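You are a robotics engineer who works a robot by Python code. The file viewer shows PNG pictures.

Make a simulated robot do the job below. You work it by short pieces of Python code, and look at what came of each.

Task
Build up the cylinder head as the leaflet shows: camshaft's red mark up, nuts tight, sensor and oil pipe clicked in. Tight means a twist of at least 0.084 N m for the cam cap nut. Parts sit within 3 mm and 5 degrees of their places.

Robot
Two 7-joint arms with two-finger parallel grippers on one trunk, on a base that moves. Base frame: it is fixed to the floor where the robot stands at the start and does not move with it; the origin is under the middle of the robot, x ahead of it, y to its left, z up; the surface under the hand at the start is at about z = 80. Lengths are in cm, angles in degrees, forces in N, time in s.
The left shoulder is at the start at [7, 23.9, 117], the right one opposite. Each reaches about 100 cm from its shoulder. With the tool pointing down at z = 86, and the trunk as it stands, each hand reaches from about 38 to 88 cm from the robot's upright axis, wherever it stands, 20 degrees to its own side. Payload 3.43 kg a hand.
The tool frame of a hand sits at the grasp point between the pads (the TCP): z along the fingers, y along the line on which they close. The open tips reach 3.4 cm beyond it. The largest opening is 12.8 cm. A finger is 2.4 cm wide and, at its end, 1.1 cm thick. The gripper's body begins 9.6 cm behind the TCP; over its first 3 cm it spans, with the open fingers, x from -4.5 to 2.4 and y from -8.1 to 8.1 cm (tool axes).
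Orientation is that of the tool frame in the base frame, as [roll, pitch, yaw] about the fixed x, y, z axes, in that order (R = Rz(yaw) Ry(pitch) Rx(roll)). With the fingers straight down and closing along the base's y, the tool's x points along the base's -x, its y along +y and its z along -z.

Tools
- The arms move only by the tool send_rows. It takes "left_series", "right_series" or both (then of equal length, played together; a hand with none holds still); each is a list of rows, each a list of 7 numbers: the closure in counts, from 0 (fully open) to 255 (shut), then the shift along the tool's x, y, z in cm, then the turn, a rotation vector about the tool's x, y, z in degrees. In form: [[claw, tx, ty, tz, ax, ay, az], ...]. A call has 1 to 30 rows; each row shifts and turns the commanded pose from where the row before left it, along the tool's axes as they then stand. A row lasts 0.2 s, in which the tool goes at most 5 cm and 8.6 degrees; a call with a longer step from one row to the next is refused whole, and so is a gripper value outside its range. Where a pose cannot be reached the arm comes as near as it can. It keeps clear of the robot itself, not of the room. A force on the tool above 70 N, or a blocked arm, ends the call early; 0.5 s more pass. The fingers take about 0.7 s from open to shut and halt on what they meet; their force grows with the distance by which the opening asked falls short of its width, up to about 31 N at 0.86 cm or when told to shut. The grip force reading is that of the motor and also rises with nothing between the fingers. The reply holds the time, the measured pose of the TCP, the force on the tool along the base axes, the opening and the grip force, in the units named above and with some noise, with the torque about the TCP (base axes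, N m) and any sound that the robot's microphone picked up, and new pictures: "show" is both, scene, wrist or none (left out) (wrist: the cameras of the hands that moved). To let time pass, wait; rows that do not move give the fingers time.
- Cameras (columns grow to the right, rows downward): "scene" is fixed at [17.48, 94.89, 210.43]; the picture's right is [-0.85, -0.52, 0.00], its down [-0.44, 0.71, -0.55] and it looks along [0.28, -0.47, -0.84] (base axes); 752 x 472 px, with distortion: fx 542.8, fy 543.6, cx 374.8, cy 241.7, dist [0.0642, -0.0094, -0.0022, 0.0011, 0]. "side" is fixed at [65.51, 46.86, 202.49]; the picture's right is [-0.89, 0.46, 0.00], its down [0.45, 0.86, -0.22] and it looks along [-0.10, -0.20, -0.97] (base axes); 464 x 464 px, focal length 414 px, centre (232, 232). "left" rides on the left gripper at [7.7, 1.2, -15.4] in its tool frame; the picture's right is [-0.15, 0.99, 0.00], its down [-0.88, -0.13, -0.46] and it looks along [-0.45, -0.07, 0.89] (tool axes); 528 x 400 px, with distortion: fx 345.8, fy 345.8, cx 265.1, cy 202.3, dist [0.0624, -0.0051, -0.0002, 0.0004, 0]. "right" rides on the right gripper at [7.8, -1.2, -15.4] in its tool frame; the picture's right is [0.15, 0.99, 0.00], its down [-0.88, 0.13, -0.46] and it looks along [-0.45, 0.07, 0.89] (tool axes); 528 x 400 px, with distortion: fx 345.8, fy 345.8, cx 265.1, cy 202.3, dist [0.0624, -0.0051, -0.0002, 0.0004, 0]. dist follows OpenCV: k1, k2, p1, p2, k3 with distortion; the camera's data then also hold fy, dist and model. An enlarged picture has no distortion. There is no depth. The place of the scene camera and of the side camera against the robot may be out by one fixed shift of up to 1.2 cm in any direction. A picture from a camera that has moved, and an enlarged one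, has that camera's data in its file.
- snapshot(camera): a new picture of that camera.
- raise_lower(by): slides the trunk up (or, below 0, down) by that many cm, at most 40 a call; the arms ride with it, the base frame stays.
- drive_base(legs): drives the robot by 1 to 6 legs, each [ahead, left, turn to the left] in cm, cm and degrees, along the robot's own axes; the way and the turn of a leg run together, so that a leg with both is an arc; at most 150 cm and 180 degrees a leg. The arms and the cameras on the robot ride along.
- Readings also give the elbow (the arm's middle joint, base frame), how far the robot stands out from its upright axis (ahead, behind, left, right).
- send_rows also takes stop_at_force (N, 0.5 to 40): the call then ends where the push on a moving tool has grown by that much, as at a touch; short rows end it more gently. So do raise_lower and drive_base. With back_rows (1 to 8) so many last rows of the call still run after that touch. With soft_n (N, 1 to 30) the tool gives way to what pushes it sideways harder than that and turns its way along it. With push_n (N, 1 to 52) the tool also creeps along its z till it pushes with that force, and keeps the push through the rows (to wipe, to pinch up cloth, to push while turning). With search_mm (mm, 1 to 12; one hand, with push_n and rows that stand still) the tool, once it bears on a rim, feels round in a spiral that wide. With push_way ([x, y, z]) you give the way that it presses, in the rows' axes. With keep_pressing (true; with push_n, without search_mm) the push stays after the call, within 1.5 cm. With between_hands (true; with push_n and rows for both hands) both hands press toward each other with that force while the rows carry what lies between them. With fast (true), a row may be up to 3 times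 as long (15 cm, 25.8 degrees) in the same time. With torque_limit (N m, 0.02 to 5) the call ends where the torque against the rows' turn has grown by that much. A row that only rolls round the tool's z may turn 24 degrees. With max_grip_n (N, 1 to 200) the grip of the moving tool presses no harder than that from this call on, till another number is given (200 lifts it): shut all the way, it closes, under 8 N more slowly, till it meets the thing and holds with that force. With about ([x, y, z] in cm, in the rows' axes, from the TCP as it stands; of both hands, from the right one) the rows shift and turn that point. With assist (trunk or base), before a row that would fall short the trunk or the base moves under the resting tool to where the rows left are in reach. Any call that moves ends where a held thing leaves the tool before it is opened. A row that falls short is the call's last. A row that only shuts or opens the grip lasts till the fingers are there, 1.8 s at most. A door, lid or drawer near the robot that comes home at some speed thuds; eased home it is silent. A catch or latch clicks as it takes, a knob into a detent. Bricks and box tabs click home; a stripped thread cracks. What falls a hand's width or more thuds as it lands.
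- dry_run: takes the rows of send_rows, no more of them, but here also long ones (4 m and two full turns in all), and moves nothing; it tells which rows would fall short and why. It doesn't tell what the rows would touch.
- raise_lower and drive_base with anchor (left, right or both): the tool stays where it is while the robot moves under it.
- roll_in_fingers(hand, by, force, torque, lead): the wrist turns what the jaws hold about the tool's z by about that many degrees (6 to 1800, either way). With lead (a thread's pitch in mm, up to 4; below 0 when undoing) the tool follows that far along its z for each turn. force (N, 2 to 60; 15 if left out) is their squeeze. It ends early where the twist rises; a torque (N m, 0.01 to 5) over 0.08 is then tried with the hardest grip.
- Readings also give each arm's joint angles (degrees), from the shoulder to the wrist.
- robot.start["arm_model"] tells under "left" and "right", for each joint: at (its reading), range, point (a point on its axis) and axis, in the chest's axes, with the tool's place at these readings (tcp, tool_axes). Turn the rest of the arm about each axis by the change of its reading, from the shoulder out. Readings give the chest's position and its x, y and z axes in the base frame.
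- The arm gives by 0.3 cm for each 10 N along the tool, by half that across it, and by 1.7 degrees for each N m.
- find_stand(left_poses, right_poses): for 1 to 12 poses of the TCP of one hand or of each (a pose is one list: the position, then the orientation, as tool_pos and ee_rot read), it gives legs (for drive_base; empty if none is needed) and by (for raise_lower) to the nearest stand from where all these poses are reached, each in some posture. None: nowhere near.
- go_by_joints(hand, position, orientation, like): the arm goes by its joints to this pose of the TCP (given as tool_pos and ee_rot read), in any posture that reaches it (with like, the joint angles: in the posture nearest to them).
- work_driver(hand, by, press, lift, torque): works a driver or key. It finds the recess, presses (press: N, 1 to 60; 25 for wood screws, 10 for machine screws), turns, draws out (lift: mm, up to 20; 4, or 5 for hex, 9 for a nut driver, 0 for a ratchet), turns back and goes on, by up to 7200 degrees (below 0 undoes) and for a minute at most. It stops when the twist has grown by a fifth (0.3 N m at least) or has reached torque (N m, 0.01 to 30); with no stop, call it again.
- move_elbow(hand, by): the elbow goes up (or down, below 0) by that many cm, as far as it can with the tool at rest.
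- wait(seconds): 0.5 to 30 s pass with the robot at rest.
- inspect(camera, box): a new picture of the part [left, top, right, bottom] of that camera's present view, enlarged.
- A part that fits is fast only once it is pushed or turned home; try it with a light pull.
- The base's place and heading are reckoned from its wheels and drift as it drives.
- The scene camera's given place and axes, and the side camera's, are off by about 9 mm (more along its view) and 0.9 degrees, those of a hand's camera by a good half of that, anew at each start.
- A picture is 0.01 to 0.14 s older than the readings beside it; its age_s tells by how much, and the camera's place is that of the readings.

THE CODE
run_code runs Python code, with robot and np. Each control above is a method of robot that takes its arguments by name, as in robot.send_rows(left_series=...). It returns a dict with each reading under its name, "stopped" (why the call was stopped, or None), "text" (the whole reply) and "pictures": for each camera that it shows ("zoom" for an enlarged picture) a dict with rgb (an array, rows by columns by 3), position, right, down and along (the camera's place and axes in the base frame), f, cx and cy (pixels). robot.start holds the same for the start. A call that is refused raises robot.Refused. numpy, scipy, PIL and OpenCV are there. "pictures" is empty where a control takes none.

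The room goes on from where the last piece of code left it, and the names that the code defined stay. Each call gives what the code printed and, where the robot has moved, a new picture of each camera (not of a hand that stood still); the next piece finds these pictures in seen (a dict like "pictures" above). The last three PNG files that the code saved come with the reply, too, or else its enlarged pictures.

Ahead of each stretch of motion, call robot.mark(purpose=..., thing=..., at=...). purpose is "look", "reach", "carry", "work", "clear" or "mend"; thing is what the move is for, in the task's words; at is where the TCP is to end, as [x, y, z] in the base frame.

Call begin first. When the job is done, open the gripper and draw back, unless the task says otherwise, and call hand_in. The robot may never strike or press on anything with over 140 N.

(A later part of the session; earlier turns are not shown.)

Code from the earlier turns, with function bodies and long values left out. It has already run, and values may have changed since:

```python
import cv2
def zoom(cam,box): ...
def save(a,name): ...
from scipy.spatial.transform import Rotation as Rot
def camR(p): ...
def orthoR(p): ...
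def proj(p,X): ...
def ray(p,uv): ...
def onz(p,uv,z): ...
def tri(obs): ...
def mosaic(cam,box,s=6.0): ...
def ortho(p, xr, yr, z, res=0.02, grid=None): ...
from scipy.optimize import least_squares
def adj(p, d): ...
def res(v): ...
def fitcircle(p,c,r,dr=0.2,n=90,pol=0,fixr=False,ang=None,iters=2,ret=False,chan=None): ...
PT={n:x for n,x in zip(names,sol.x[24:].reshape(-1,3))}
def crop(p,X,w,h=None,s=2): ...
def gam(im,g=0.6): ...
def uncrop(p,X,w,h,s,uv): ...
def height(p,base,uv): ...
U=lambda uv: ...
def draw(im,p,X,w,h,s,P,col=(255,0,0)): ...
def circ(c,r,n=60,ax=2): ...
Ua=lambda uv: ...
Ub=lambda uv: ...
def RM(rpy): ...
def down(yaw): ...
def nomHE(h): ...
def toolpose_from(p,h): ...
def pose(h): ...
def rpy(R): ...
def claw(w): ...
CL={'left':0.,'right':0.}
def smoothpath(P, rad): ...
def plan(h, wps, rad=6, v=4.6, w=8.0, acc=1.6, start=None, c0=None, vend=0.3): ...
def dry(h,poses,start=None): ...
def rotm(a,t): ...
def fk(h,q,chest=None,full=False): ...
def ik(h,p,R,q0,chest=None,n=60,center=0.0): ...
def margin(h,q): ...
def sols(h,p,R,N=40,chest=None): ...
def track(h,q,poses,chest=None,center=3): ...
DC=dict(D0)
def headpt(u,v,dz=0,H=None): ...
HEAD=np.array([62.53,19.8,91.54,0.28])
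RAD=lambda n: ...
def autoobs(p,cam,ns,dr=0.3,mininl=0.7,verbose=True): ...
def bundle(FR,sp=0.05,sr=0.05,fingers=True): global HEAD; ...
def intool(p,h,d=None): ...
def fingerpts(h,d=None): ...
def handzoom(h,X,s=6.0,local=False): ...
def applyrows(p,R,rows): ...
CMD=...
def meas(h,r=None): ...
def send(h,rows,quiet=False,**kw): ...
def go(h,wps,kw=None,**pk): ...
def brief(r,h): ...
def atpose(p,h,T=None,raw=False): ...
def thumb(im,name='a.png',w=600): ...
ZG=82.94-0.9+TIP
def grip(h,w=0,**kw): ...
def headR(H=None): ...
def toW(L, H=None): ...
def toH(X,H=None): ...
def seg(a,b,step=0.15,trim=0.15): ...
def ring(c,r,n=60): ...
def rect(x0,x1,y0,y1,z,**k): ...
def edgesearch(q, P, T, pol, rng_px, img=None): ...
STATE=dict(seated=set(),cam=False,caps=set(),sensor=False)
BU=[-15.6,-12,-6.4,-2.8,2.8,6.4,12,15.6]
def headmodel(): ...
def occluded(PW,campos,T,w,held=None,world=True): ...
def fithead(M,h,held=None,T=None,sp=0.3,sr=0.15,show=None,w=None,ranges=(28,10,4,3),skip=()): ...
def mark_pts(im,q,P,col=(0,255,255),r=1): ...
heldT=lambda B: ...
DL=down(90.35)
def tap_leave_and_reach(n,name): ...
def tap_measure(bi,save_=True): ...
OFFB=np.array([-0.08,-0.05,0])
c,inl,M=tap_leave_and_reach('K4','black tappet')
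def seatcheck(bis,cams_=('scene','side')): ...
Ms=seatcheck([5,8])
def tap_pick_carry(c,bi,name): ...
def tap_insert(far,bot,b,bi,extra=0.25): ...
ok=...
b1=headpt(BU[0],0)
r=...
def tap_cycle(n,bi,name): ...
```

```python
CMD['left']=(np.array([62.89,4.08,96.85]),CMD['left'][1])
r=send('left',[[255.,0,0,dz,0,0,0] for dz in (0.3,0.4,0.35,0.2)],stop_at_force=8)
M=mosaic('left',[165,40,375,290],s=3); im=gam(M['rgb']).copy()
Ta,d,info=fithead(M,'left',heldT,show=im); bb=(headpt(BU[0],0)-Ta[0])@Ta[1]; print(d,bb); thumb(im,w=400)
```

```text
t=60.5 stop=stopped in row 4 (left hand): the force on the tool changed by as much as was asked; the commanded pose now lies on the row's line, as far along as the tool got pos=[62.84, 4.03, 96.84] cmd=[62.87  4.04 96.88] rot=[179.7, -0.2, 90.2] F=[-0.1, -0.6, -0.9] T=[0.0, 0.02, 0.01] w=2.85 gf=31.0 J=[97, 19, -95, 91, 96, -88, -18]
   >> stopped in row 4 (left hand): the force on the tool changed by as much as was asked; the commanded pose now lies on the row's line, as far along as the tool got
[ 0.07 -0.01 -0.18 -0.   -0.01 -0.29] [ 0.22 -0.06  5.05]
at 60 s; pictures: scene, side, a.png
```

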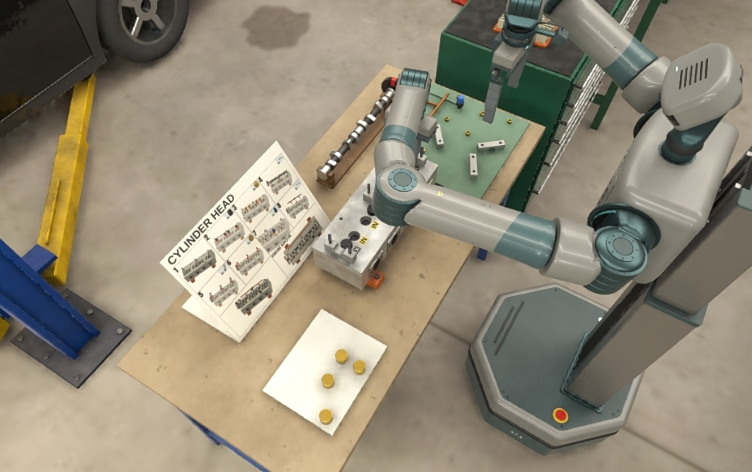

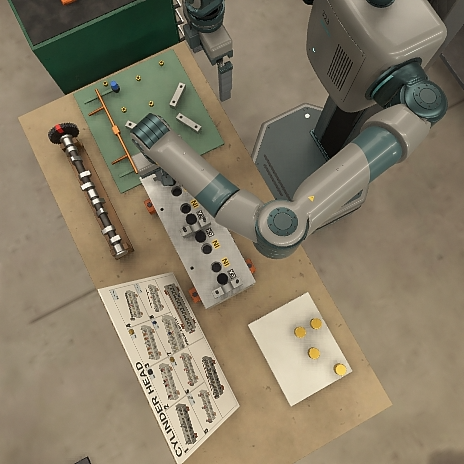

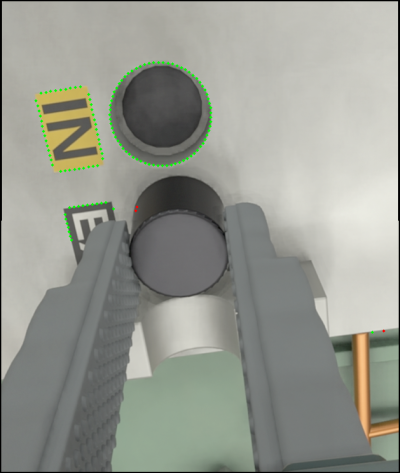

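```python
M=mosaic('left',[165,40,375,290],s=6); Ta,d,info=fithead(M,'left',heldT,skip=('b1',)); q=atpose(M,'left',Ta); qt=intool(M,'left')
print(d,info,(headpt(BU[0],0)-Ta[0])@Ta[1])
far=fitcircle(qt,[0.2,0,2.8],1.5,dr=0.25,iters=3,ang=np.linspace(120,240,50),fixr=True); print(far,fitcircle(qt,far[0],1.5,dr=0.08,iters=2))
print(fitcircle(qt,far[0]+[-0.08,0,2.6],1.5,dr=0.12,iters=3,ang=np.linspace(-65,65,50),fixr=True))
u,v=proj(qt,[0.2,0,3.8])[0].astype(int)
im=gam(M['rgb'],0.45).copy(); im2=im.copy(); mark_pts(im2,q,circ(headpt(BU[0],0),1.527,90),(255,0,0),0)
sl=np.s_[v-230:v+260,u-230:u+230]
save(cv2.resize(np.hstack([im[sl],im2[sl]]),None,fx=1.6,fy=1.6,interpolation=cv2.INTER_CUBIC),'a.png')
z=zoom('scene',[385,140,440,185]); z2=zoom('side',[145,150,205,210]); save(np.hstack([gam(z['rgb'])[:464,100:650],gam(z2['rgb'])]),'b.png')
```

```text
[ 0.06 -0.01 -0.21 -0.   -0.03 -0.31] {'b2': (70, 0.6), 'l1': (17, 0.4), 'l2': (46, 0.4), 'out': (3, 3.4)} [ 0.22 -0.05  5.03]
(array([ 0.25, -0.02,  2.8 ]), 1.5, np.float64(0.94)) (array([ 0.19, -0.04,  2.8 ]), np.float64(1.4558689416857464), np.float64(0.8222222222222222))
(array([ 0.35, -0.06,  5.4 ]), 1.5, np.float64(0.9))
at 60 s; pictures: a.png, b.png
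```

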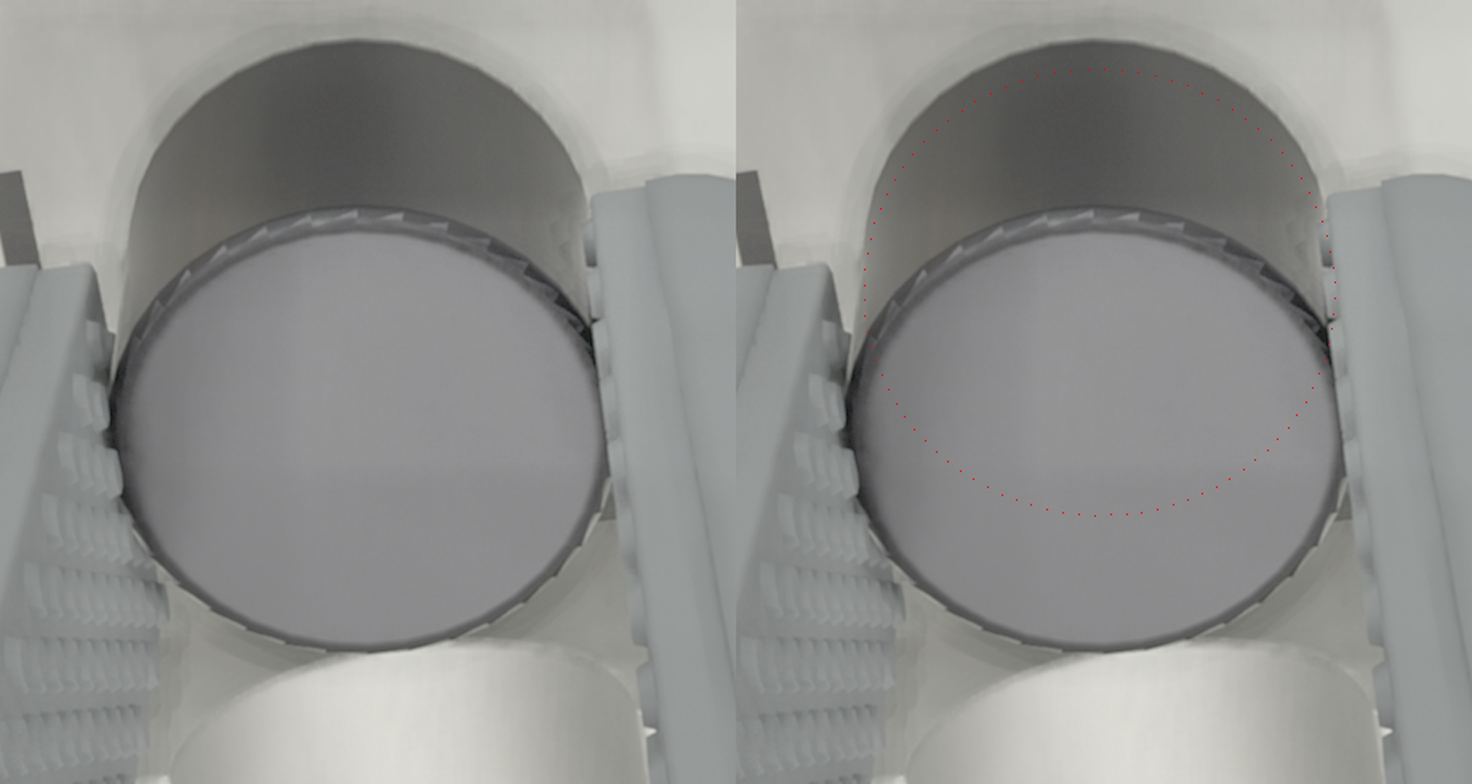

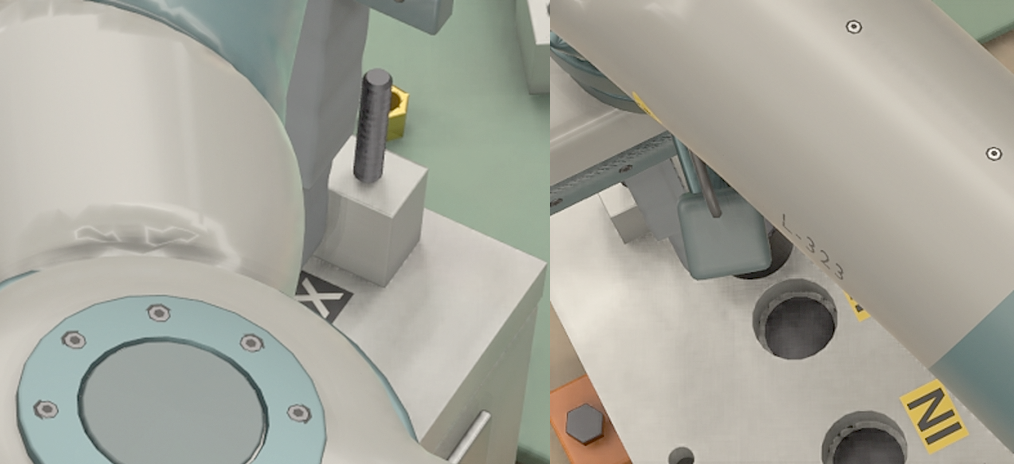

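```python
robot.mark(purpose='carry',thing='black tappet',at=[62.87,3.85,95.5])
r=send('left',[[255.,-0.1,0,-0.15,0,0,0],[255.,-0.11,0,0,0,0,0]]+[[255.,0,0,dz,0,0,0] for dz in (0.2,0.3,0.4,0.4,0.2)],stop_at_force=8)
M=mosaic('left',[165,40,375,290],s=3); im=gam(M['rgb']).copy()
Ta,d,info=fithead(M,'left',heldT,show=im); bb=(headpt(BU[0],0)-Ta[0])@Ta[1]; print(d,bb); thumb(im,w=400)
```

```text
t=62.1 stop=None pos=[62.71, 3.77, 95.96] cmd=[62.87  3.83 95.53] rot=[179.8, 0.1, 90.3] F=[2.3, 0.6, 5.7] T=[-0.04, -0.1, 0.06] w=2.85 gf=30.5 J=[96, 19, -95, 90, 96, -87, -18]
[ 0.01 -0.04  0.27 -0.01 -0.01 -0.19] [0.46 0.   4.16]
at 62 s; pictures: scene, left, side, a.png
```

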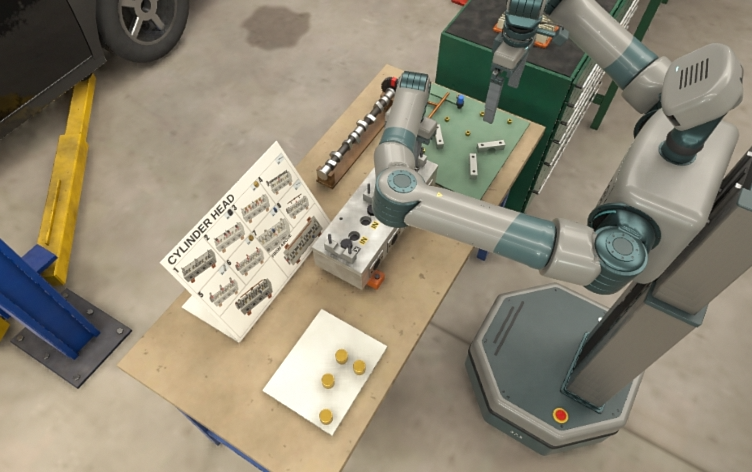

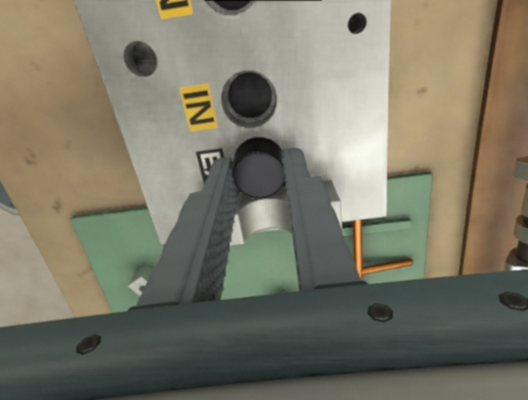

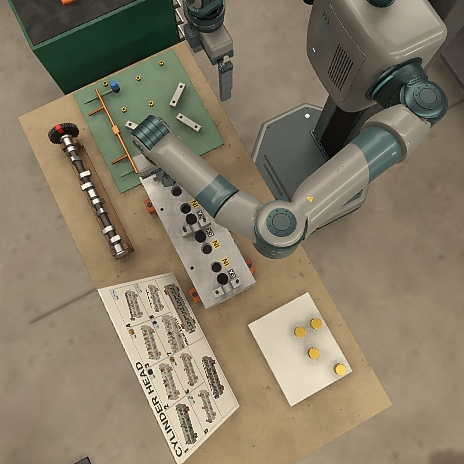

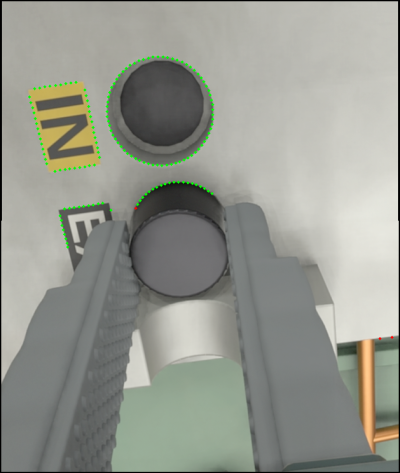

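```python
robot.mark(purpose='clear',thing='black tappet',at=[62.87,3.83,95.5])
r=grip('left',4.2)
M=mosaic('left',[165,40,375,290],s=6); Ta,d,info=fithead(M,'left',heldT,skip=('b1',)); q=atpose(M,'left',Ta)
b=headpt(BU[0],0); print(d,(b-Ta[0])@Ta[1])
def proud(q,b):
    dirn=(b-q['position'])[:2]; a0=np.degrees(np.arctan2(dirn[1],dirn[0]))
    cc,rr,il=fitcircle(q,b+[0,0,1.2],1.5,dr=0.3,iters=3,ang=np.linspace(a0-60,a0+60,50),fixr=True)
    zz=height(q,b,proj(q,cc)[0]); return round(zz[0]-b[2],2),zz[1],round(il,2)
print(proud(q,b))
im=gam(M['rgb'],0.45).copy(); mark_pts(im,q,circ(b+[0,0,1.2],1.5,60),(255,0,0),1); u,v=proj(q,b)[0].astype(int); save(im[v-200:v+300,u-260:u+260],'a.png')
```

```text
t=63.5 stop=None pos=[62.7, 3.75, 95.95] cmd=[62.87  3.83 95.53] rot=[-179.9, 0.1, 90.4] F=[-0.9, -0.1, -0.6] T=[0.0, -0.03, 0.02] w=4.24 gf=0.0 J=[96, 19, -94, 90, 96, -87, -18]
[-0.01 -0.06  0.22  0.01 -0.   -0.01] [0.48 0.02 4.11]
(np.float64(1.7), np.float64(3.5), np.float64(0.74))
at 64 s; pictures: scene, left, side, a.png
```

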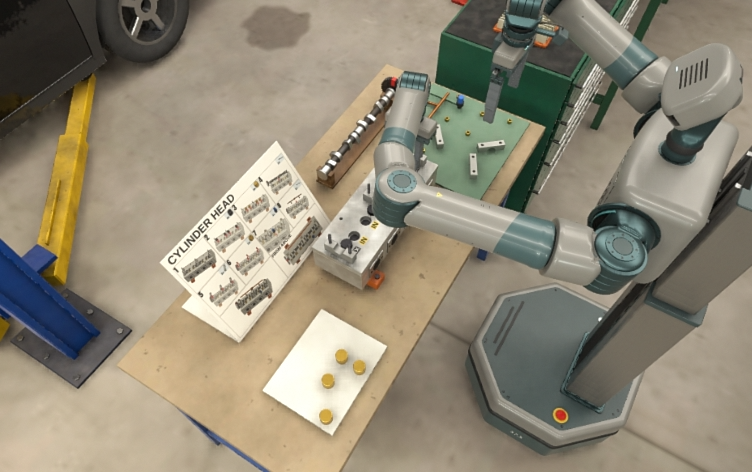

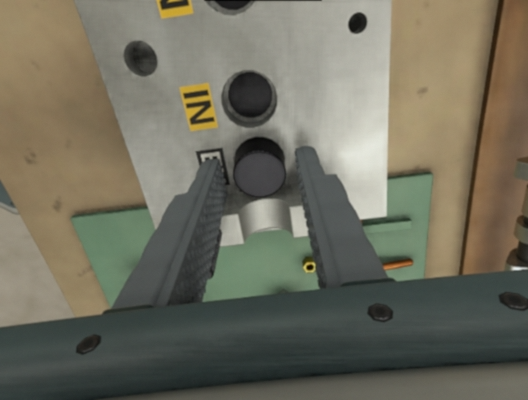

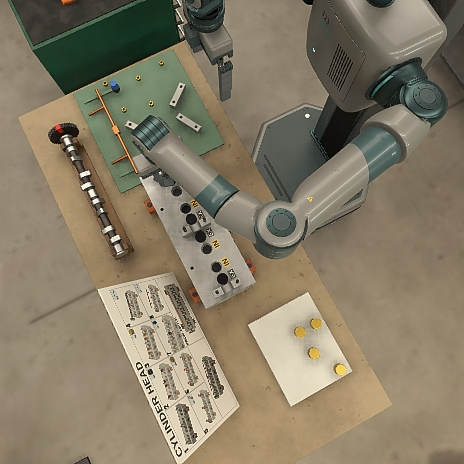

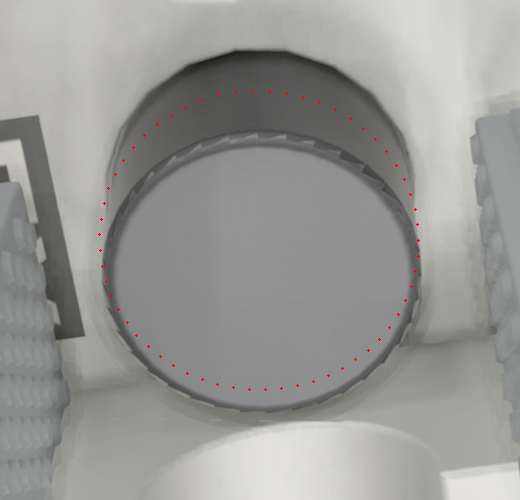

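```python
def fitdisc(q,c0,r,n0=(0,0,1),free_tilt=True,ranges=(20,8,3),pol=0,mask=None,N=120,zsig=None):
    c0=np.array(c0,float); v=np.zeros(5); n0=np.array(n0,float)
    P0,T0=ring([0,0,0],r,N)
    def pts(v):
        R=Rot.from_rotvec([v[3],v[4],0],degrees=True).as_matrix(); return c0+v[:3]+P0@R.T,T0@R.T
    for rg in ranges:
        P,T=pts(v); E,n,ok,g=edgesearch(q,P,T,np.full(N,pol),rg)
        if mask is not None: ok&=mask
        f=lambda v:np.r_[((proj(q,pts(v)[0][ok])-E[ok])*n[ok]).sum(1),v[3:]*(0.02 if free_tilt else 100),v[2]/(zsig or 100)]
        s=least_squares(f,v,loss='cauchy',f_scale=max(0.8,rg/6)); v=s.x
    return c0+v[:3],v[3:],np.mean(abs(s.fun[:-3])<1.2),pts(v)[0]
# hand-picked outer outline of the top face
u0,v0=u-260,v-200
pts=np.array([(260,130),(200,140),(150,170),(115,220),(103,270),(115,325),(150,372),(200,400),(262,412),(320,402),(375,370),(410,320),(421,268),(408,215),(370,170),(320,140)])+[u0,v0]
from scipy.spatial import cKDTree
def f(v):
    R=Rot.from_rotvec([v[3],v[4],0],degrees=True).as_matrix(); P=b+v[:3]+ring([0,0,0],1.5,3000)[0]@R.T
    return cKDTree(proj(q,P)).query(pts)[0]
s=least_squares(f,[0,-0.1,1.6,3,0],diff_step=1e-2,x_scale=[.1,.1,.1,1,1]); print(s.x,s.fun.round(1))
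cc,tl,inl,P=fitdisc(q,b+s.x[:3],1.5,ranges=(10,5,3)); print(cc-b,tl,inl)
z=zoom('scene',[385,140,440,185]); z2=zoom('side',[150,155,195,200]); save(np.hstack([gam(z['rgb'])[:464,100:650],gam(z2['rgb'])]),'b.png')
im=gam(M['rgb'],0.45).copy(); mark_pts(im,q,P,(255,0,0),0);  mark_pts(im,q,circ(b,1.527,90),(0,255,0),0); save(cv2.resize(im[v-200:v+300,u-260:u+260],None,fx=1.6,fy=1.6,interpolation=cv2.INTER_CUBIC),'a.png')
```

```text
[-0.02 -0.32  1.21  5.33  0.04] [0.1 0.8 0.4 1.2 0.1 0.4 0.9 0.6 0.1 0.2 0.2 0.4 0.9 0.9 1.4 0.1]
[-0.01 -0.24  1.36] [9.9 0.8] 0.6083333333333333
at 64 s; pictures: b.png, a.png
```

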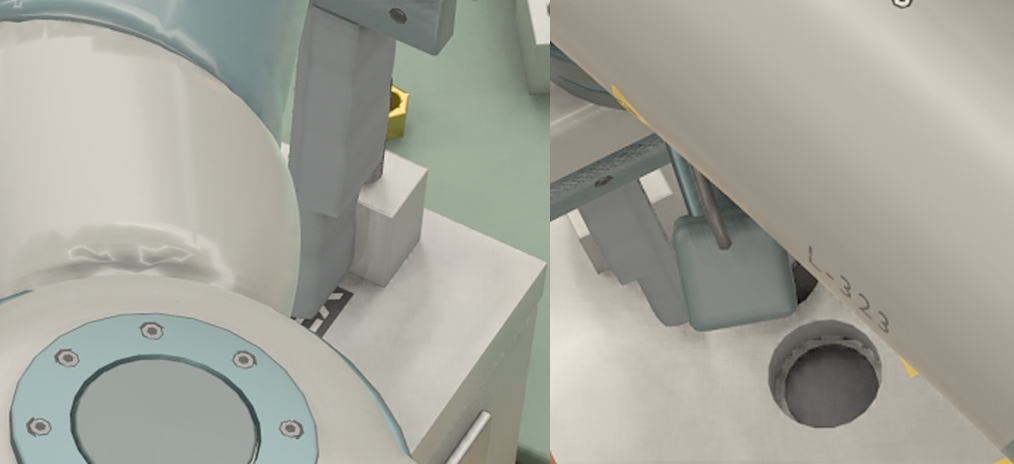

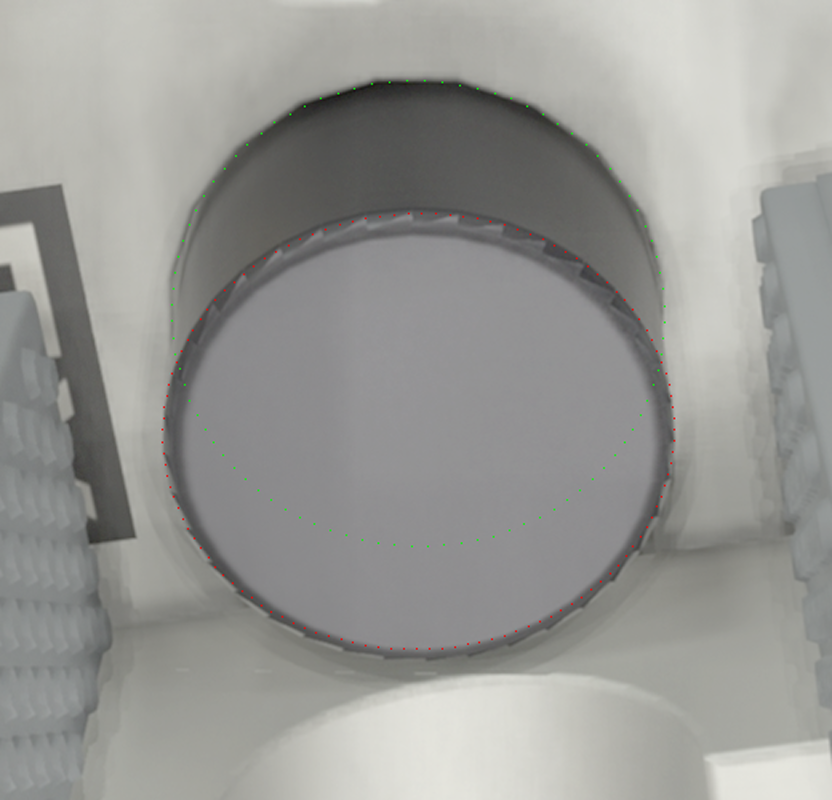

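```python
CMD['left']=(Ta[0].copy(),CMD['left'][1])
robot.mark(purpose='mend',thing='black tappet',at=[62.85,4.3,95.7])
r=grip('left',2.55); c=CL['left']
def pivot_rows(c,pt,rv,shift,n):
    rows=[]; pt=np.array(pt,float)
    for i in range(n):
        R=Rot.from_rotvec(np.array(rv)/n,degrees=True).as_matrix(); t=pt-R@pt+np.array(shift)/n
        rows.append([c]+list(map(float,t))+list(map(float,np.array(rv)/n)))
    return rows
r=send('left',pivot_rows(c,[0.42,0,4.11],[0,-7,0],[0.05,0,-0.12],4)+[[c,0.02,0,0.15,0,0,0],[c,0.02,0,0.12,0,0,0]])
r=grip('left',4.2)
M=mosaic('left',[165,40,375,290],s=6); Ta,d,info=fithead(M,'left',heldT,skip=('b1',),sr=0.4); q=atpose(M,'left',Ta)
print(d,(b-Ta[0])@Ta[1],proud(q,b))
im=gam(M['rgb'],0.45).copy(); mark_pts(im,q,circ(b+[0,0,1.2],1.5,60),(255,0,0),1); u,v=proj(q,b)[0].astype(int); save(im[v-200:v+300,u-260:u+260],'a.png')
```

```text
t=64.1 stop=None pos=[62.72, 3.78, 95.95] cmd=[62.86  3.77 95.75] rot=[-179.8, 0.0, 90.4] F=[-1.6, 1.3, 0.6] T=[0.04, 0.02, 0.02] w=2.91 gf=10.7 J=[96, 19, -94, 90, 96, -87, -18]
t=65.6 stop=None pos=[62.64, 4.47, 95.57] cmd=[62.86  4.34 95.61] rot=[179.8, 7.3, 90.5] F=[3.2, -1.4, 3.6] T=[0.01, -0.09, 0.0] w=2.91 gf=11.0 J=[94, 23, -92, 94, 96, -82, -20]
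t=67.0 stop=None pos=[62.74, 4.54, 95.45] cmd=[62.86  4.34 95.61] rot=[179.8, 7.4, 90.5] F=[0.3, 0.0, 0.0] T=[0.01, 0.02, 0.01] w=4.18 gf=0.0 J=[94, 24, -92, 94, 96, -82, -20]
[-0.08  0.14 -0.19 -0.1  -0.27  0.07] [0.24 0.08 3.78] (np.float64(0.94), np.float64(8.6), np.float64(0.64))
at 67 s; pictures: scene, left, side, a.png
```

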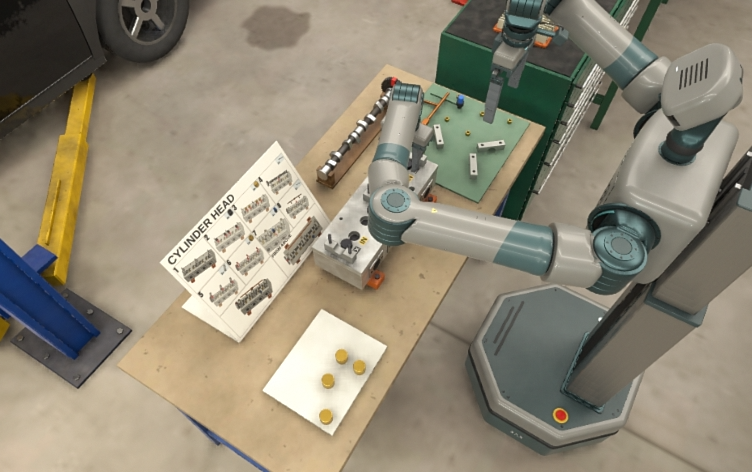

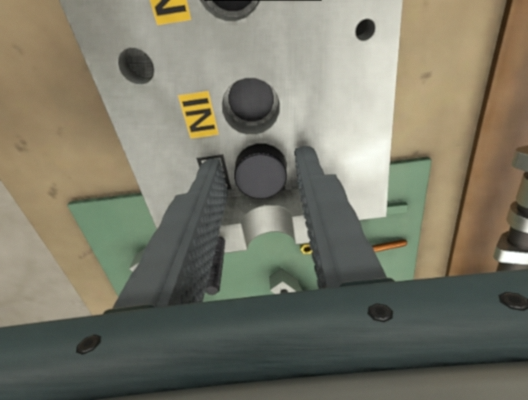

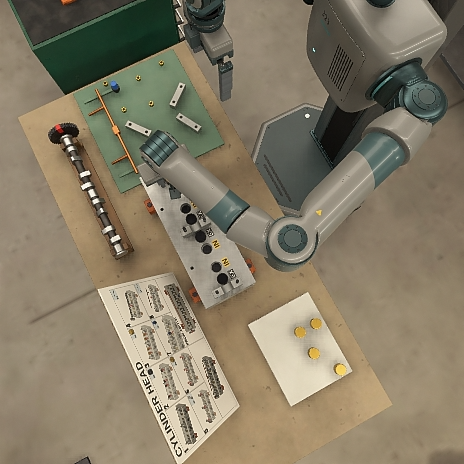

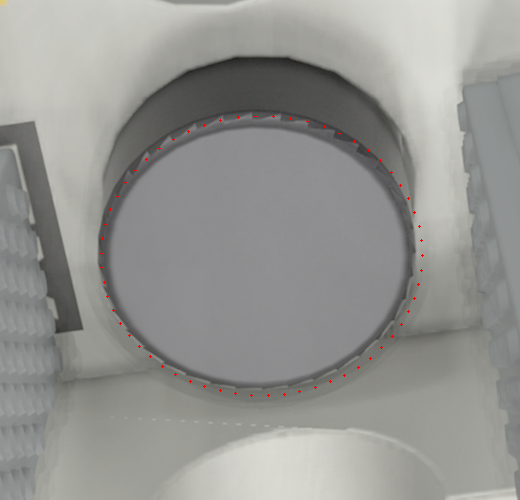

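```python
STATE['seated'].add(1)
CMD['left']=(np.array([62.78,4.52,95.42]),CMD['left'][1])
def tap_reach(n,name):
    p=CMD['left'][0]; k=PT[n]
    robot.mark(purpose='reach',thing=name,at=[k[0],k[1],ZG])
    rows,P,R=plan('left',[([p[0],p[1]+0.1,106],DL),([k[0],k[1]-0.1,104],DL),([k[0],k[1]-0.1,88.4],DL)],rad=[(4,4),(9,11)],start=CMD['left'],vend=0.6)
    c=rows[-1][0]; r=send('left',rows+[[c,0,0,dz,0,0,0] for dz in (0.45,0.25,0.1)])
    return mosaic('left',[205,110,320,210],s=6)
M=tap_reach('Y1','yellow tappet'); save(M['rgb'],'a.png')
Ms=mosaic('scene',[330,150,430,265]); q=adj(Ms,DC['scene']); im=gam(Ms['rgb']).copy()
for bi in (1,4,5,8):
    bb=headpt(BU[bi-1],0); print(bi,proud(q,bb)); mark_pts(im,q,circ(bb+[0,0,1.05],1.5,24),(255,0,0),0)
save(cv2.resize(im,None,fx=1.5,fy=1.5,interpolation=cv2.INTER_CUBIC)[50:1000,50:850],'b.png')
```

```text
t=72.5 stop=None pos=[49.59, 57.77, 87.31] cmd=[49.79 57.84 87.6 ] rot=[179.9, 0.1, 90.6] F=[-1.3, 0.1, -0.7] T=[-0.01, 0.03, 0.04] w=4.18 gf=0.2 J=[87, 81, -95, 101, 88, -82, -70]
1 (np.float64(1.1), np.float64(1.1), np.float64(0.72))
4 (np.float64(1.15), np.float64(0.7), np.float64(0.84))
5 (np.float64(1.01), np.float64(2.0), np.float64(0.64))
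8 (np.float64(1.1), np.float64(1.4), np.float64(1.0))
at 73 s; pictures: scene, left, side, a.png, b.png
```

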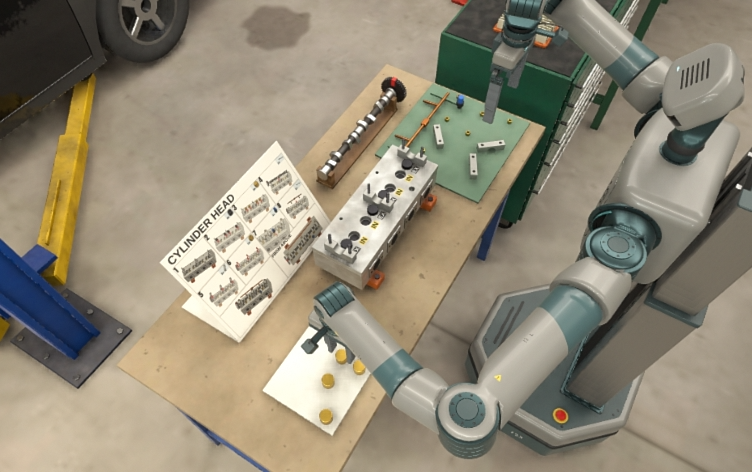

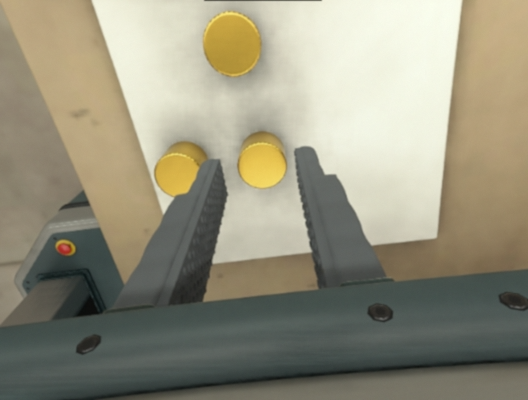

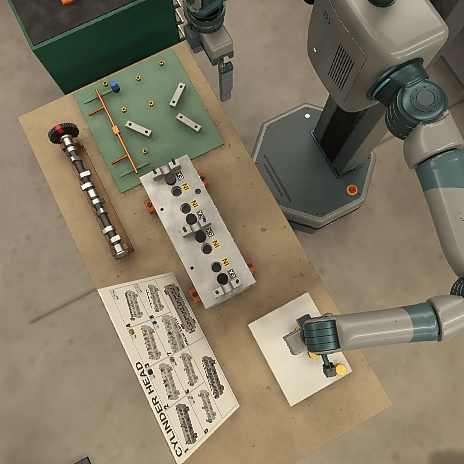

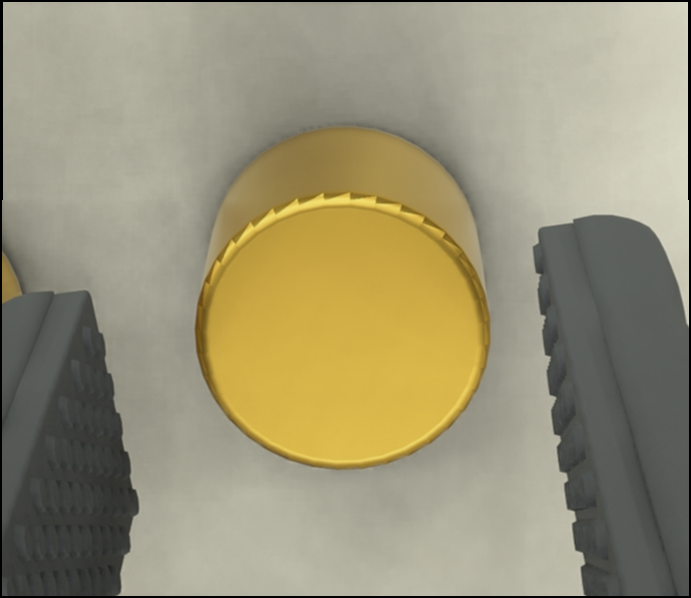

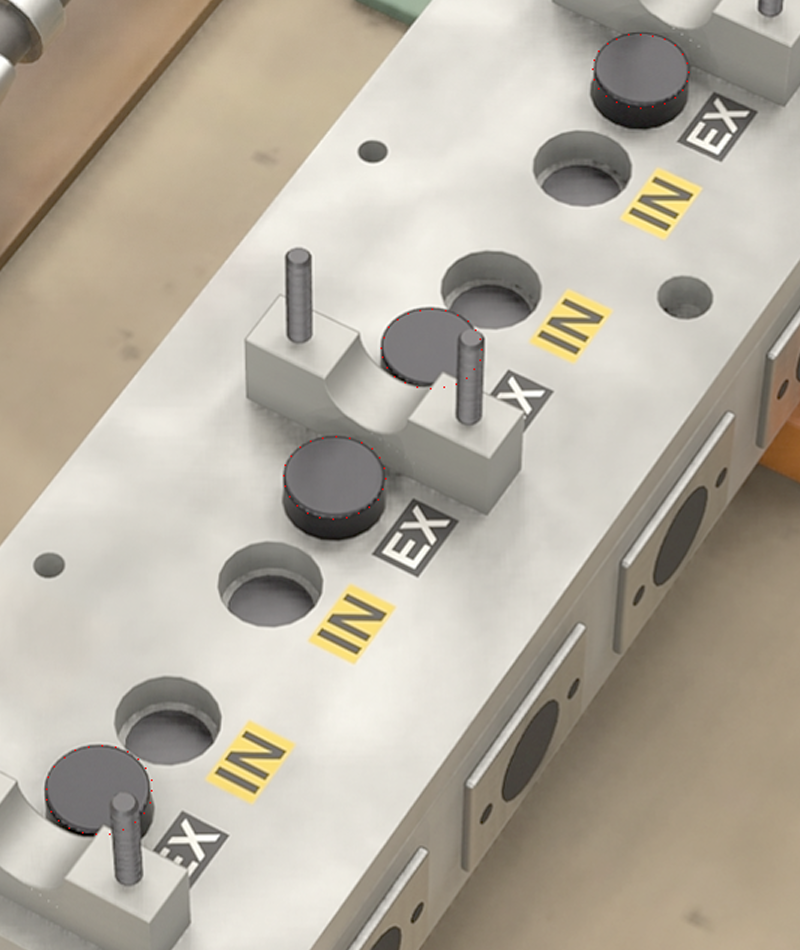

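```python
def tapfit(M,c0,free=('z','h'),h0=2.45,ranges=(25,10,4),arc=(88,272),barc=70):
    qt=intool(M,'left'); img=M['rgb'].astype(np.float32); y=np.clip((img[...,0]-img[...,2])/(img[...,0]+10)*300,0,255); qt['rgb']=np.repeat(y[...,None],3,2)
    a=np.radians(np.linspace(*arc,70))+0.148; bb=np.radians(np.linspace(-barc,barc,50))+0.148; th=np.r_[a,bb]; isb=np.r_[np.zeros(70),np.ones(50)]
    U=np.c_[np.cos(th),np.sin(th),0*th]; T=np.c_[-np.sin(th),np.cos(th),0*th]
    pts=lambda v:v[:3]+1.5*U+isb[:,None]*np.array([v[4],0,v[3]])
    v0=np.r_[c0,h0,0.]; v=v0.copy(); pw=np.array([0,0,0.5 if 'z' in free else 1000,0.5 if 'h' in free else 1000,0.5 if 't' in free else 1000])
    for rg in ranges:
        E,n,ok,g=edgesearch(qt,pts(v),T,np.full(120,-1),rg)
        s=least_squares(lambda v:np.r_[((proj(qt,pts(v)[ok])-E[ok])*n[ok]).sum(1),(v-v0)*pw],v,loss='soft_l1',f_scale=max(0.7,rg/8)); v=s.x
    return v,np.mean(abs(s.fun[:-5])<1.2)
v,inl=tapfit(M,[0.1,0.1,4.4]); print(v,inl)
print(meas('left')[0],CMD['left'][0], PT['Y1'])
print('implied TCP',np.r_[PT['Y1'][:2],82.94]-CMD['left'][1]@v[:3])
```

```text
[0.06 0.1  4.47 2.34 0.  ] 1.0
[49.67 57.85 87.43] [49.79 57.84 87.6 ] [49.79 57.94 82.99]
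implied TCP [49.68 57.88 87.41]
at 73 s; pictures: none, as the robot has not moved
```

```python
def ytap_pick(v,n):
    p,R=CMD['left']; t=np.r_[PT[n][:2],82.94-0.08]-R@v[:3]; CMD['left']=(t,R)
    dx,dy,dz=v[0]-0.1,v[1]+0.03,v[2]-2.9; c=CL['left']
    r=send('left',[[c,dx*.6,dy*.6,dz*.2,0,0,0],[c,dx*.4,dy*.4,dz*.33,0,0,0],[c,0,0,dz*.32,0,0,0],[c,0,0,dz*.15,0,0,0]],quiet=True,stop_at_force=5)
    if r['stopped']: brief(r,'left'); return None
    M=mosaic('left',[205,120,320,215],s=6); v1,i1=tapfit(M,[0.1,-0.03,2.9],free=('z',),h0=2.34)
    r=grip('left',quiet=True)
    M=mosaic('left',[205,120,320,215],s=6); v2,i2=tapfit(M,[v1[0],-0.03,v1[2]],free=('t',),h0=2.34,arc=(115,245),barc=60)
    print('before',v1,i1,'gripped',v2,i2,r['left_grip_width'])
    return v2 if 2.7<r['left_grip_width']<3.0 else None
def ytap_carry(v,bi):
    p,R=CMD['left']; b=headpt(BU[bi-1],0)-DL@np.array([v[0],v[1],0]); zh=HEAD[2]+v[2]+2.52+0.95
    robot.mark(purpose='carry',thing='yellow tappet',at=[b[0],b[1],95.6])
    rows,P,R=plan('left',[([p[0],p[1],106.5],DL),([b[0],b[1],106.5],DL),([b[0],b[1],zh+0.8],DL)],rad=[(11,9),(4,4)],start=CMD['left'],vend=0.6)
    r=send('left',rows+[[255.,0,0,dz,0,0,0] for dz in (0.45,0.25,0.1)])
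    M=mosaic('left',[165,40,375,290],s=5); im=gam(M['rgb']).copy()
    Ta,d,info=fithead(M,'left',heldT,show=im); b=(headpt(BU[bi-1],0)-Ta[0])@Ta[1]
    v3,i3=tapfit(M,v[:3],free=('t',),h0=2.34,arc=(115,245),barc=60,ranges=(12,6,3))
    print('d',d,info,'\nheld',v3,i3,'bore',b); thumb(im,w=500)
    return v3,i3,b
def ytap_insert(v,b,bi):
    dx,dy=b[0]-(v[0]+v[4]),b[1]-v[1]; zb=v[2]+2.52; D=b[2]+1.5-zb+0.1; c=CL['left']
    if max(abs(dx),abs(dy))>0.45 or abs(v[4])>0.08: print('odd',dx,dy); return False
    dx*=0.9; dy*=0.9; gap=b[2]-zb; rest=D-gap-0.15
    rows=[[c,dx*0.7,dy*0.7,gap*0.25,0,0,0],[c,dx*0.3,dy*0.3,gap*0.35,0,0,0]]+[[c,0,0,dz,0,0,0] for dz in (gap*0.4+0.15,rest*0.27,rest*0.3,rest*0.27,rest*0.16)]
    r=send('left',rows,stop_at_force=5)
    M=mosaic('left',[165,40,375,290],s=3); im=gam(M['rgb']).copy()
    Ta,d,info=fithead(M,'left',heldT,show=im); bb=(headpt(BU[bi-1],0)-Ta[0])@Ta[1]
    print('corr',round(dx,2),round(dy,2),'d',d,'bore in tool',bb,'proud',round(bb[2]-v[2]+0.08,2)); thumb(im,w=400)
    ok=bb[2]-v[2]+0.08<1.4
    if ok: STATE['seated'].add(bi)
    return ok
v2=ytap_pick(v,'Y1')
if v2 is not None: v3,i3,b=ytap_carry(v2,2)
```

```text
before [ 0.18 -0.21  2.92  2.34  0.  ] 1.0 gripped [ 0.12 -0.03  2.92  2.34  0.  ] 1.0 2.86
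t=80.2 stop=None pos=[62.97, 7.51, 98.05] cmd=[62.87  7.72 98.03] rot=[180.0, 0.1, 90.6] F=[0.5, 0.4, -1.0] T=[-0.03, -0.02, -0.02] w=2.86 gf=30.9 J=[98, 23, -93, 92, 97, -89, -21]
d [ 0.17 -0.13  0.01 -0.02  0.05  0.17] {'b2': (27, 0.7), 'b3': (51, 0.5), 'l2': (22, 0.4), 'l3': (46, 0.3), 'out': (5, 0.1), 'p1': (30, 1.5), 'sh': (25, 0.9)} 
held [ 0.12 -0.03  2.92  2.34  0.01] 0.9333333333333333 bore [ 0.26 -0.2   6.39]
at 80 s; pictures: scene, left, side, a.png
```

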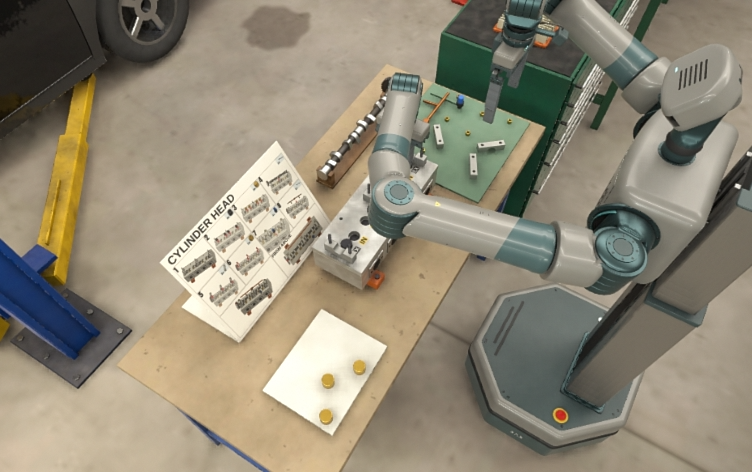

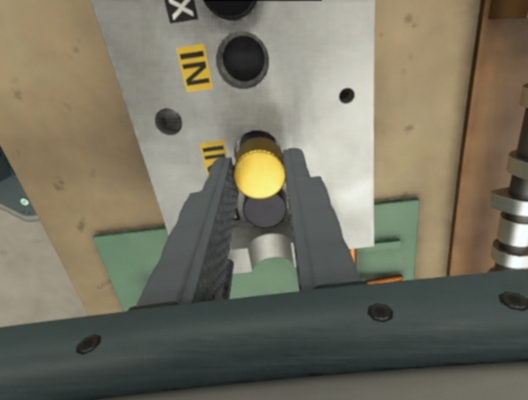

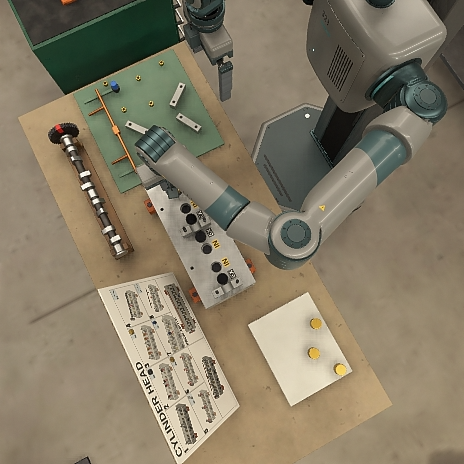

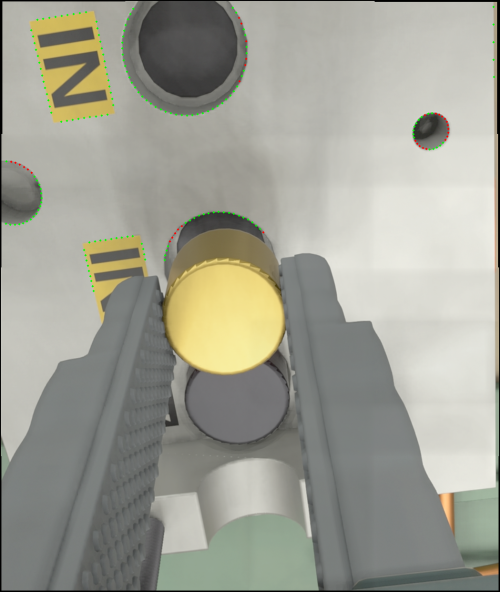

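```python
def ymeasure(v,bi,s=5):
    M=mosaic('left',[165,40,375,290],s=s); im=gam(M['rgb']).copy()
    Ta,d,info=fithead(M,'left',heldT,show=im); b=(headpt(BU[bi-1],0)-Ta[0])@Ta[1]
    v3,i3=tapfit(M,v[:3],free=('t',),h0=2.34,arc=(115,245),barc=60,ranges=(12,6,3))
    return v3,b,d,im
def ytap_insert(v,b,bi):
    c=CL['left']; zb=v[2]+2.52; cx,cy=v[0]+v[4],v[1]
    dx,dy=b[0]-cx,b[1]-cy; gap=b[2]-zb
    if max(abs(dx),abs(dy))>0.45 or abs(v[4])>0.08: print('odd',dx,dy); return False
    if np.hypot(dx,dy)>0.05:
        g=max(gap-0.4,0.1)
        send('left',[[c,dx*0.55,dy*0.55,g*0.45,0,0,0],[c,dx*0.35,dy*0.35,g*0.55,0,0,0]],quiet=True)
        v3,b,d,im=ymeasure(v,bi); print('corr',round(dx,2),round(dy,2),end=' '); dx,dy=b[0]-cx,b[1]-cy; gap=b[2]-zb; print('left',round(dx,2),round(dy,2),'gap',round(gap,2))
        if np.hypot(dx,dy)>0.16: thumb(im,w=500); return False
    D=gap+1.5+0.1; rest=D-gap-0.15
    rows=[[c,dx*0.8,dy*0.8,gap*0.35,0,0,0],[c,0,0,gap*0.65+0.15,0,0,0]]+[[c,0,0,dz,0,0,0] for dz in (rest*0.27,rest*0.3,rest*0.27,rest*0.16)]
    r=send('left',rows,stop_at_force=5)
    v3,bb,d,im=ymeasure(v,bi,3)
    print('d',d,'bore in tool',bb,'proud',round(bb[2]-v[2]+0.08,2)); thumb(im,w=400)
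    ok=bb[2]-v[2]+0.08<1.4
    if ok: STATE['seated'].add(bi)
    return ok
print(ytap_insert(v3,b,2))
```

```text
corr 0.13 -0.17 left -0.03 0.13 gap 0.44
t=82.8 stop=None pos=[62.81, 7.6, 95.73] cmd=[62.83  7.82 95.43] rot=[-179.7, 0.1, 90.5] F=[-3.5, 0.1, 0.8] T=[-0.01, 0.14, 0.01] w=2.86 gf=30.9 J=[96, 24, -94, 93, 95, -88, -20]
d [ 0.09 -0.12  0.17 -0.02  0.04  0.13] bore in tool [ 0.15 -0.08  3.96] proud 1.12
True
at 83 s; pictures: scene, left, side, a.png
```

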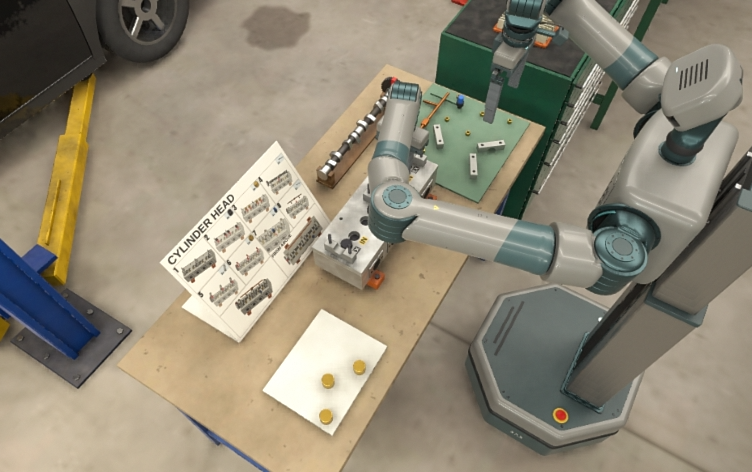

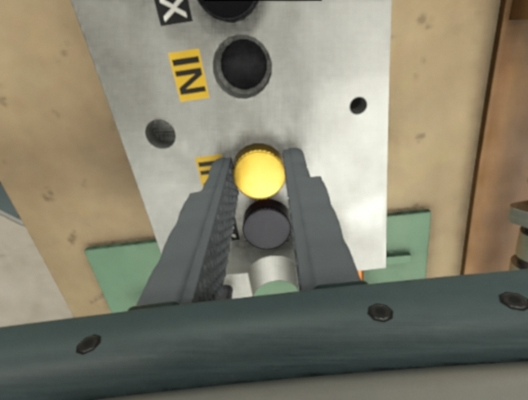

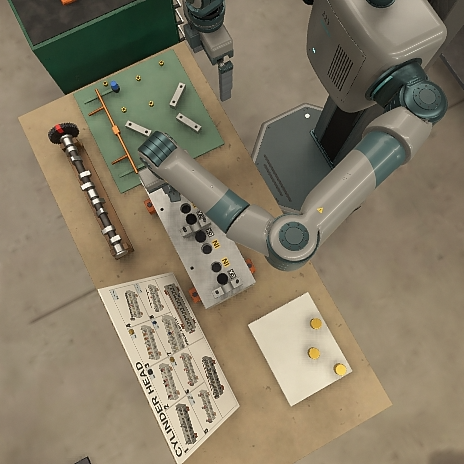

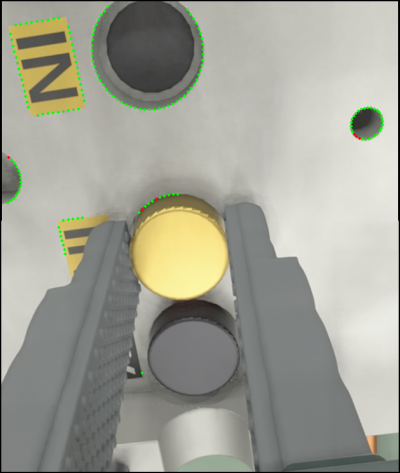

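```python
def ytap_insert(v,b,bi):
    c=CL['left']; zb=v[2]+2.52; cx,cy=v[0]+v[4],v[1]
    dx,dy=b[0]-cx,b[1]-cy; gap=b[2]-zb
    if max(abs(dx),abs(dy))>0.45 or abs(v[4])>0.08: print('odd',dx,dy); return False
    if np.hypot(dx,dy)>0.06:
        g=max(gap-0.4,0.1); ey=np.sign(dy)*max(abs(dy)-0.1,0.45*abs(dy))
        send('left',[[c,dx*0.5,ey*0.6,g*0.45,0,0,0],[c,dx*0.3,ey*0.4,g*0.55,0,0,0]],quiet=True)
        v3,b,d,im=ymeasure(v,bi); print('corr',round(dx,2),round(dy,2),end=' '); dx,dy=b[0]-cx,b[1]-cy; gap=b[2]-zb; print('left',round(dx,2),round(dy,2),'gap',round(gap,2))
        if np.hypot(dx,dy)>0.18: thumb(im,w=500); return False
    D=gap+1.5+0.1; rest=D-gap-0.15
    rows=[[c,dx*0.7,dy*0.45,gap*0.35,0,0,0],[c,0,0,gap*0.65+0.15,0,0,0]]+[[c,0,0,dz,0,0,0] for dz in (rest*0.27,rest*0.3,rest*0.27,rest*0.16)]
    r=send('left',rows,stop_at_force=5)
    v3,bb,d,im=ymeasure(v,bi,3)
    print('d',d,'bore in tool',bb,'proud',round(bb[2]-v[2]+0.08,2)); thumb(im,w=400)
    ok=bb[2]-v[2]+0.08<1.4
    if ok: STATE['seated'].add(bi); CMD['left']=(CMD['left'][0]+[d[0]*0.5,(d[1]+0.1)*0.5,0],CMD['left'][1])
    return ok
def ycycle(n,bi):
    p=CMD['left'][0]; robot.mark(purpose='clear',thing='yellow tappet',at=[p[0],p[1],105]); grip('left',4.2,quiet=True)
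    M=tap_reach(n,'yellow tappet'); v,inl=tapfit(M,[0.1,0.0,4.6],free=('z',),h0=2.34,ranges=(35,12,4)); print('hover',v,inl)
    if inl<0.8 or abs(v[1])>0.45 or abs(v[0]-0.1)>0.5: thumb(M['rgb'],w=400); return False
    v2=ytap_pick(v,n)
    if v2 is None: return False
    v3,i3,b=ytap_carry(v2,bi)
    return ytap_insert(v3,b,bi)
print(ycycle('Y2',3))
```

```text
t=88.8 stop=None pos=[44.74, 57.91, 87.78] cmd=[44.61 57.88 87.6 ] rot=[180.0, -0.1, 90.5] F=[-0.7, 0.5, -0.1] T=[-0.01, -0.01, -0.01] w=4.22 gf=0.1 J=[88, 88, -96, 108, 87, -82, -68]
hover [-0.04 -0.2   4.83  2.34  0.  ] 1.0
before [0.32 0.06 2.86 2.34 0.  ] 1.0 gripped [ 0.26 -0.03  2.86  2.34  0.01] 0.975 2.86
t=95.6 stop=None pos=[62.71, 13.04, 98.02] cmd=[62.82 13.19 97.97] rot=[-179.9, -0.1, 90.5] F=[0.3, 0.8, -0.7] T=[0.01, 0.04, 0.02] w=2.86 gf=31.3 J=[97, 30, -93, 96, 96, -90, -24]
d [ 0.03 -0.19  0.13  0.15 -0.01  0.14] {'b3': (32, 1.1), 'l1': (31, 0.4), 'l2': (17, 0.2), 'l3': (23, 0.4), 'l4': (46, 0.2), 'p1': (30, 1.2)} 
held [ 0.26 -0.03  2.86  2.34  0.01] 1.0 bore [ 0.43 -0.06  6.46]
corr 0.16 -0.03 left 0.09 0.07 gap 0.29
t=98.1 stop=None pos=[62.76, 13.11, 95.5] cmd=[62.84 13.38 95.4 ] rot=[180.0, -0.1, 90.5] F=[0.9, 0.1, 1.7] T=[0.02, -0.03, 0.0] w=2.86 gf=31.5 J=[95, 30, -93, 96, 94, -89, -23]
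d [-0.03 -0.24  0.14  0.28  0.01  0.07] bore in tool [ 0.29 -0.02  3.89] proud 1.12
True
at 98 s; pictures: scene, left, side, a.png
```

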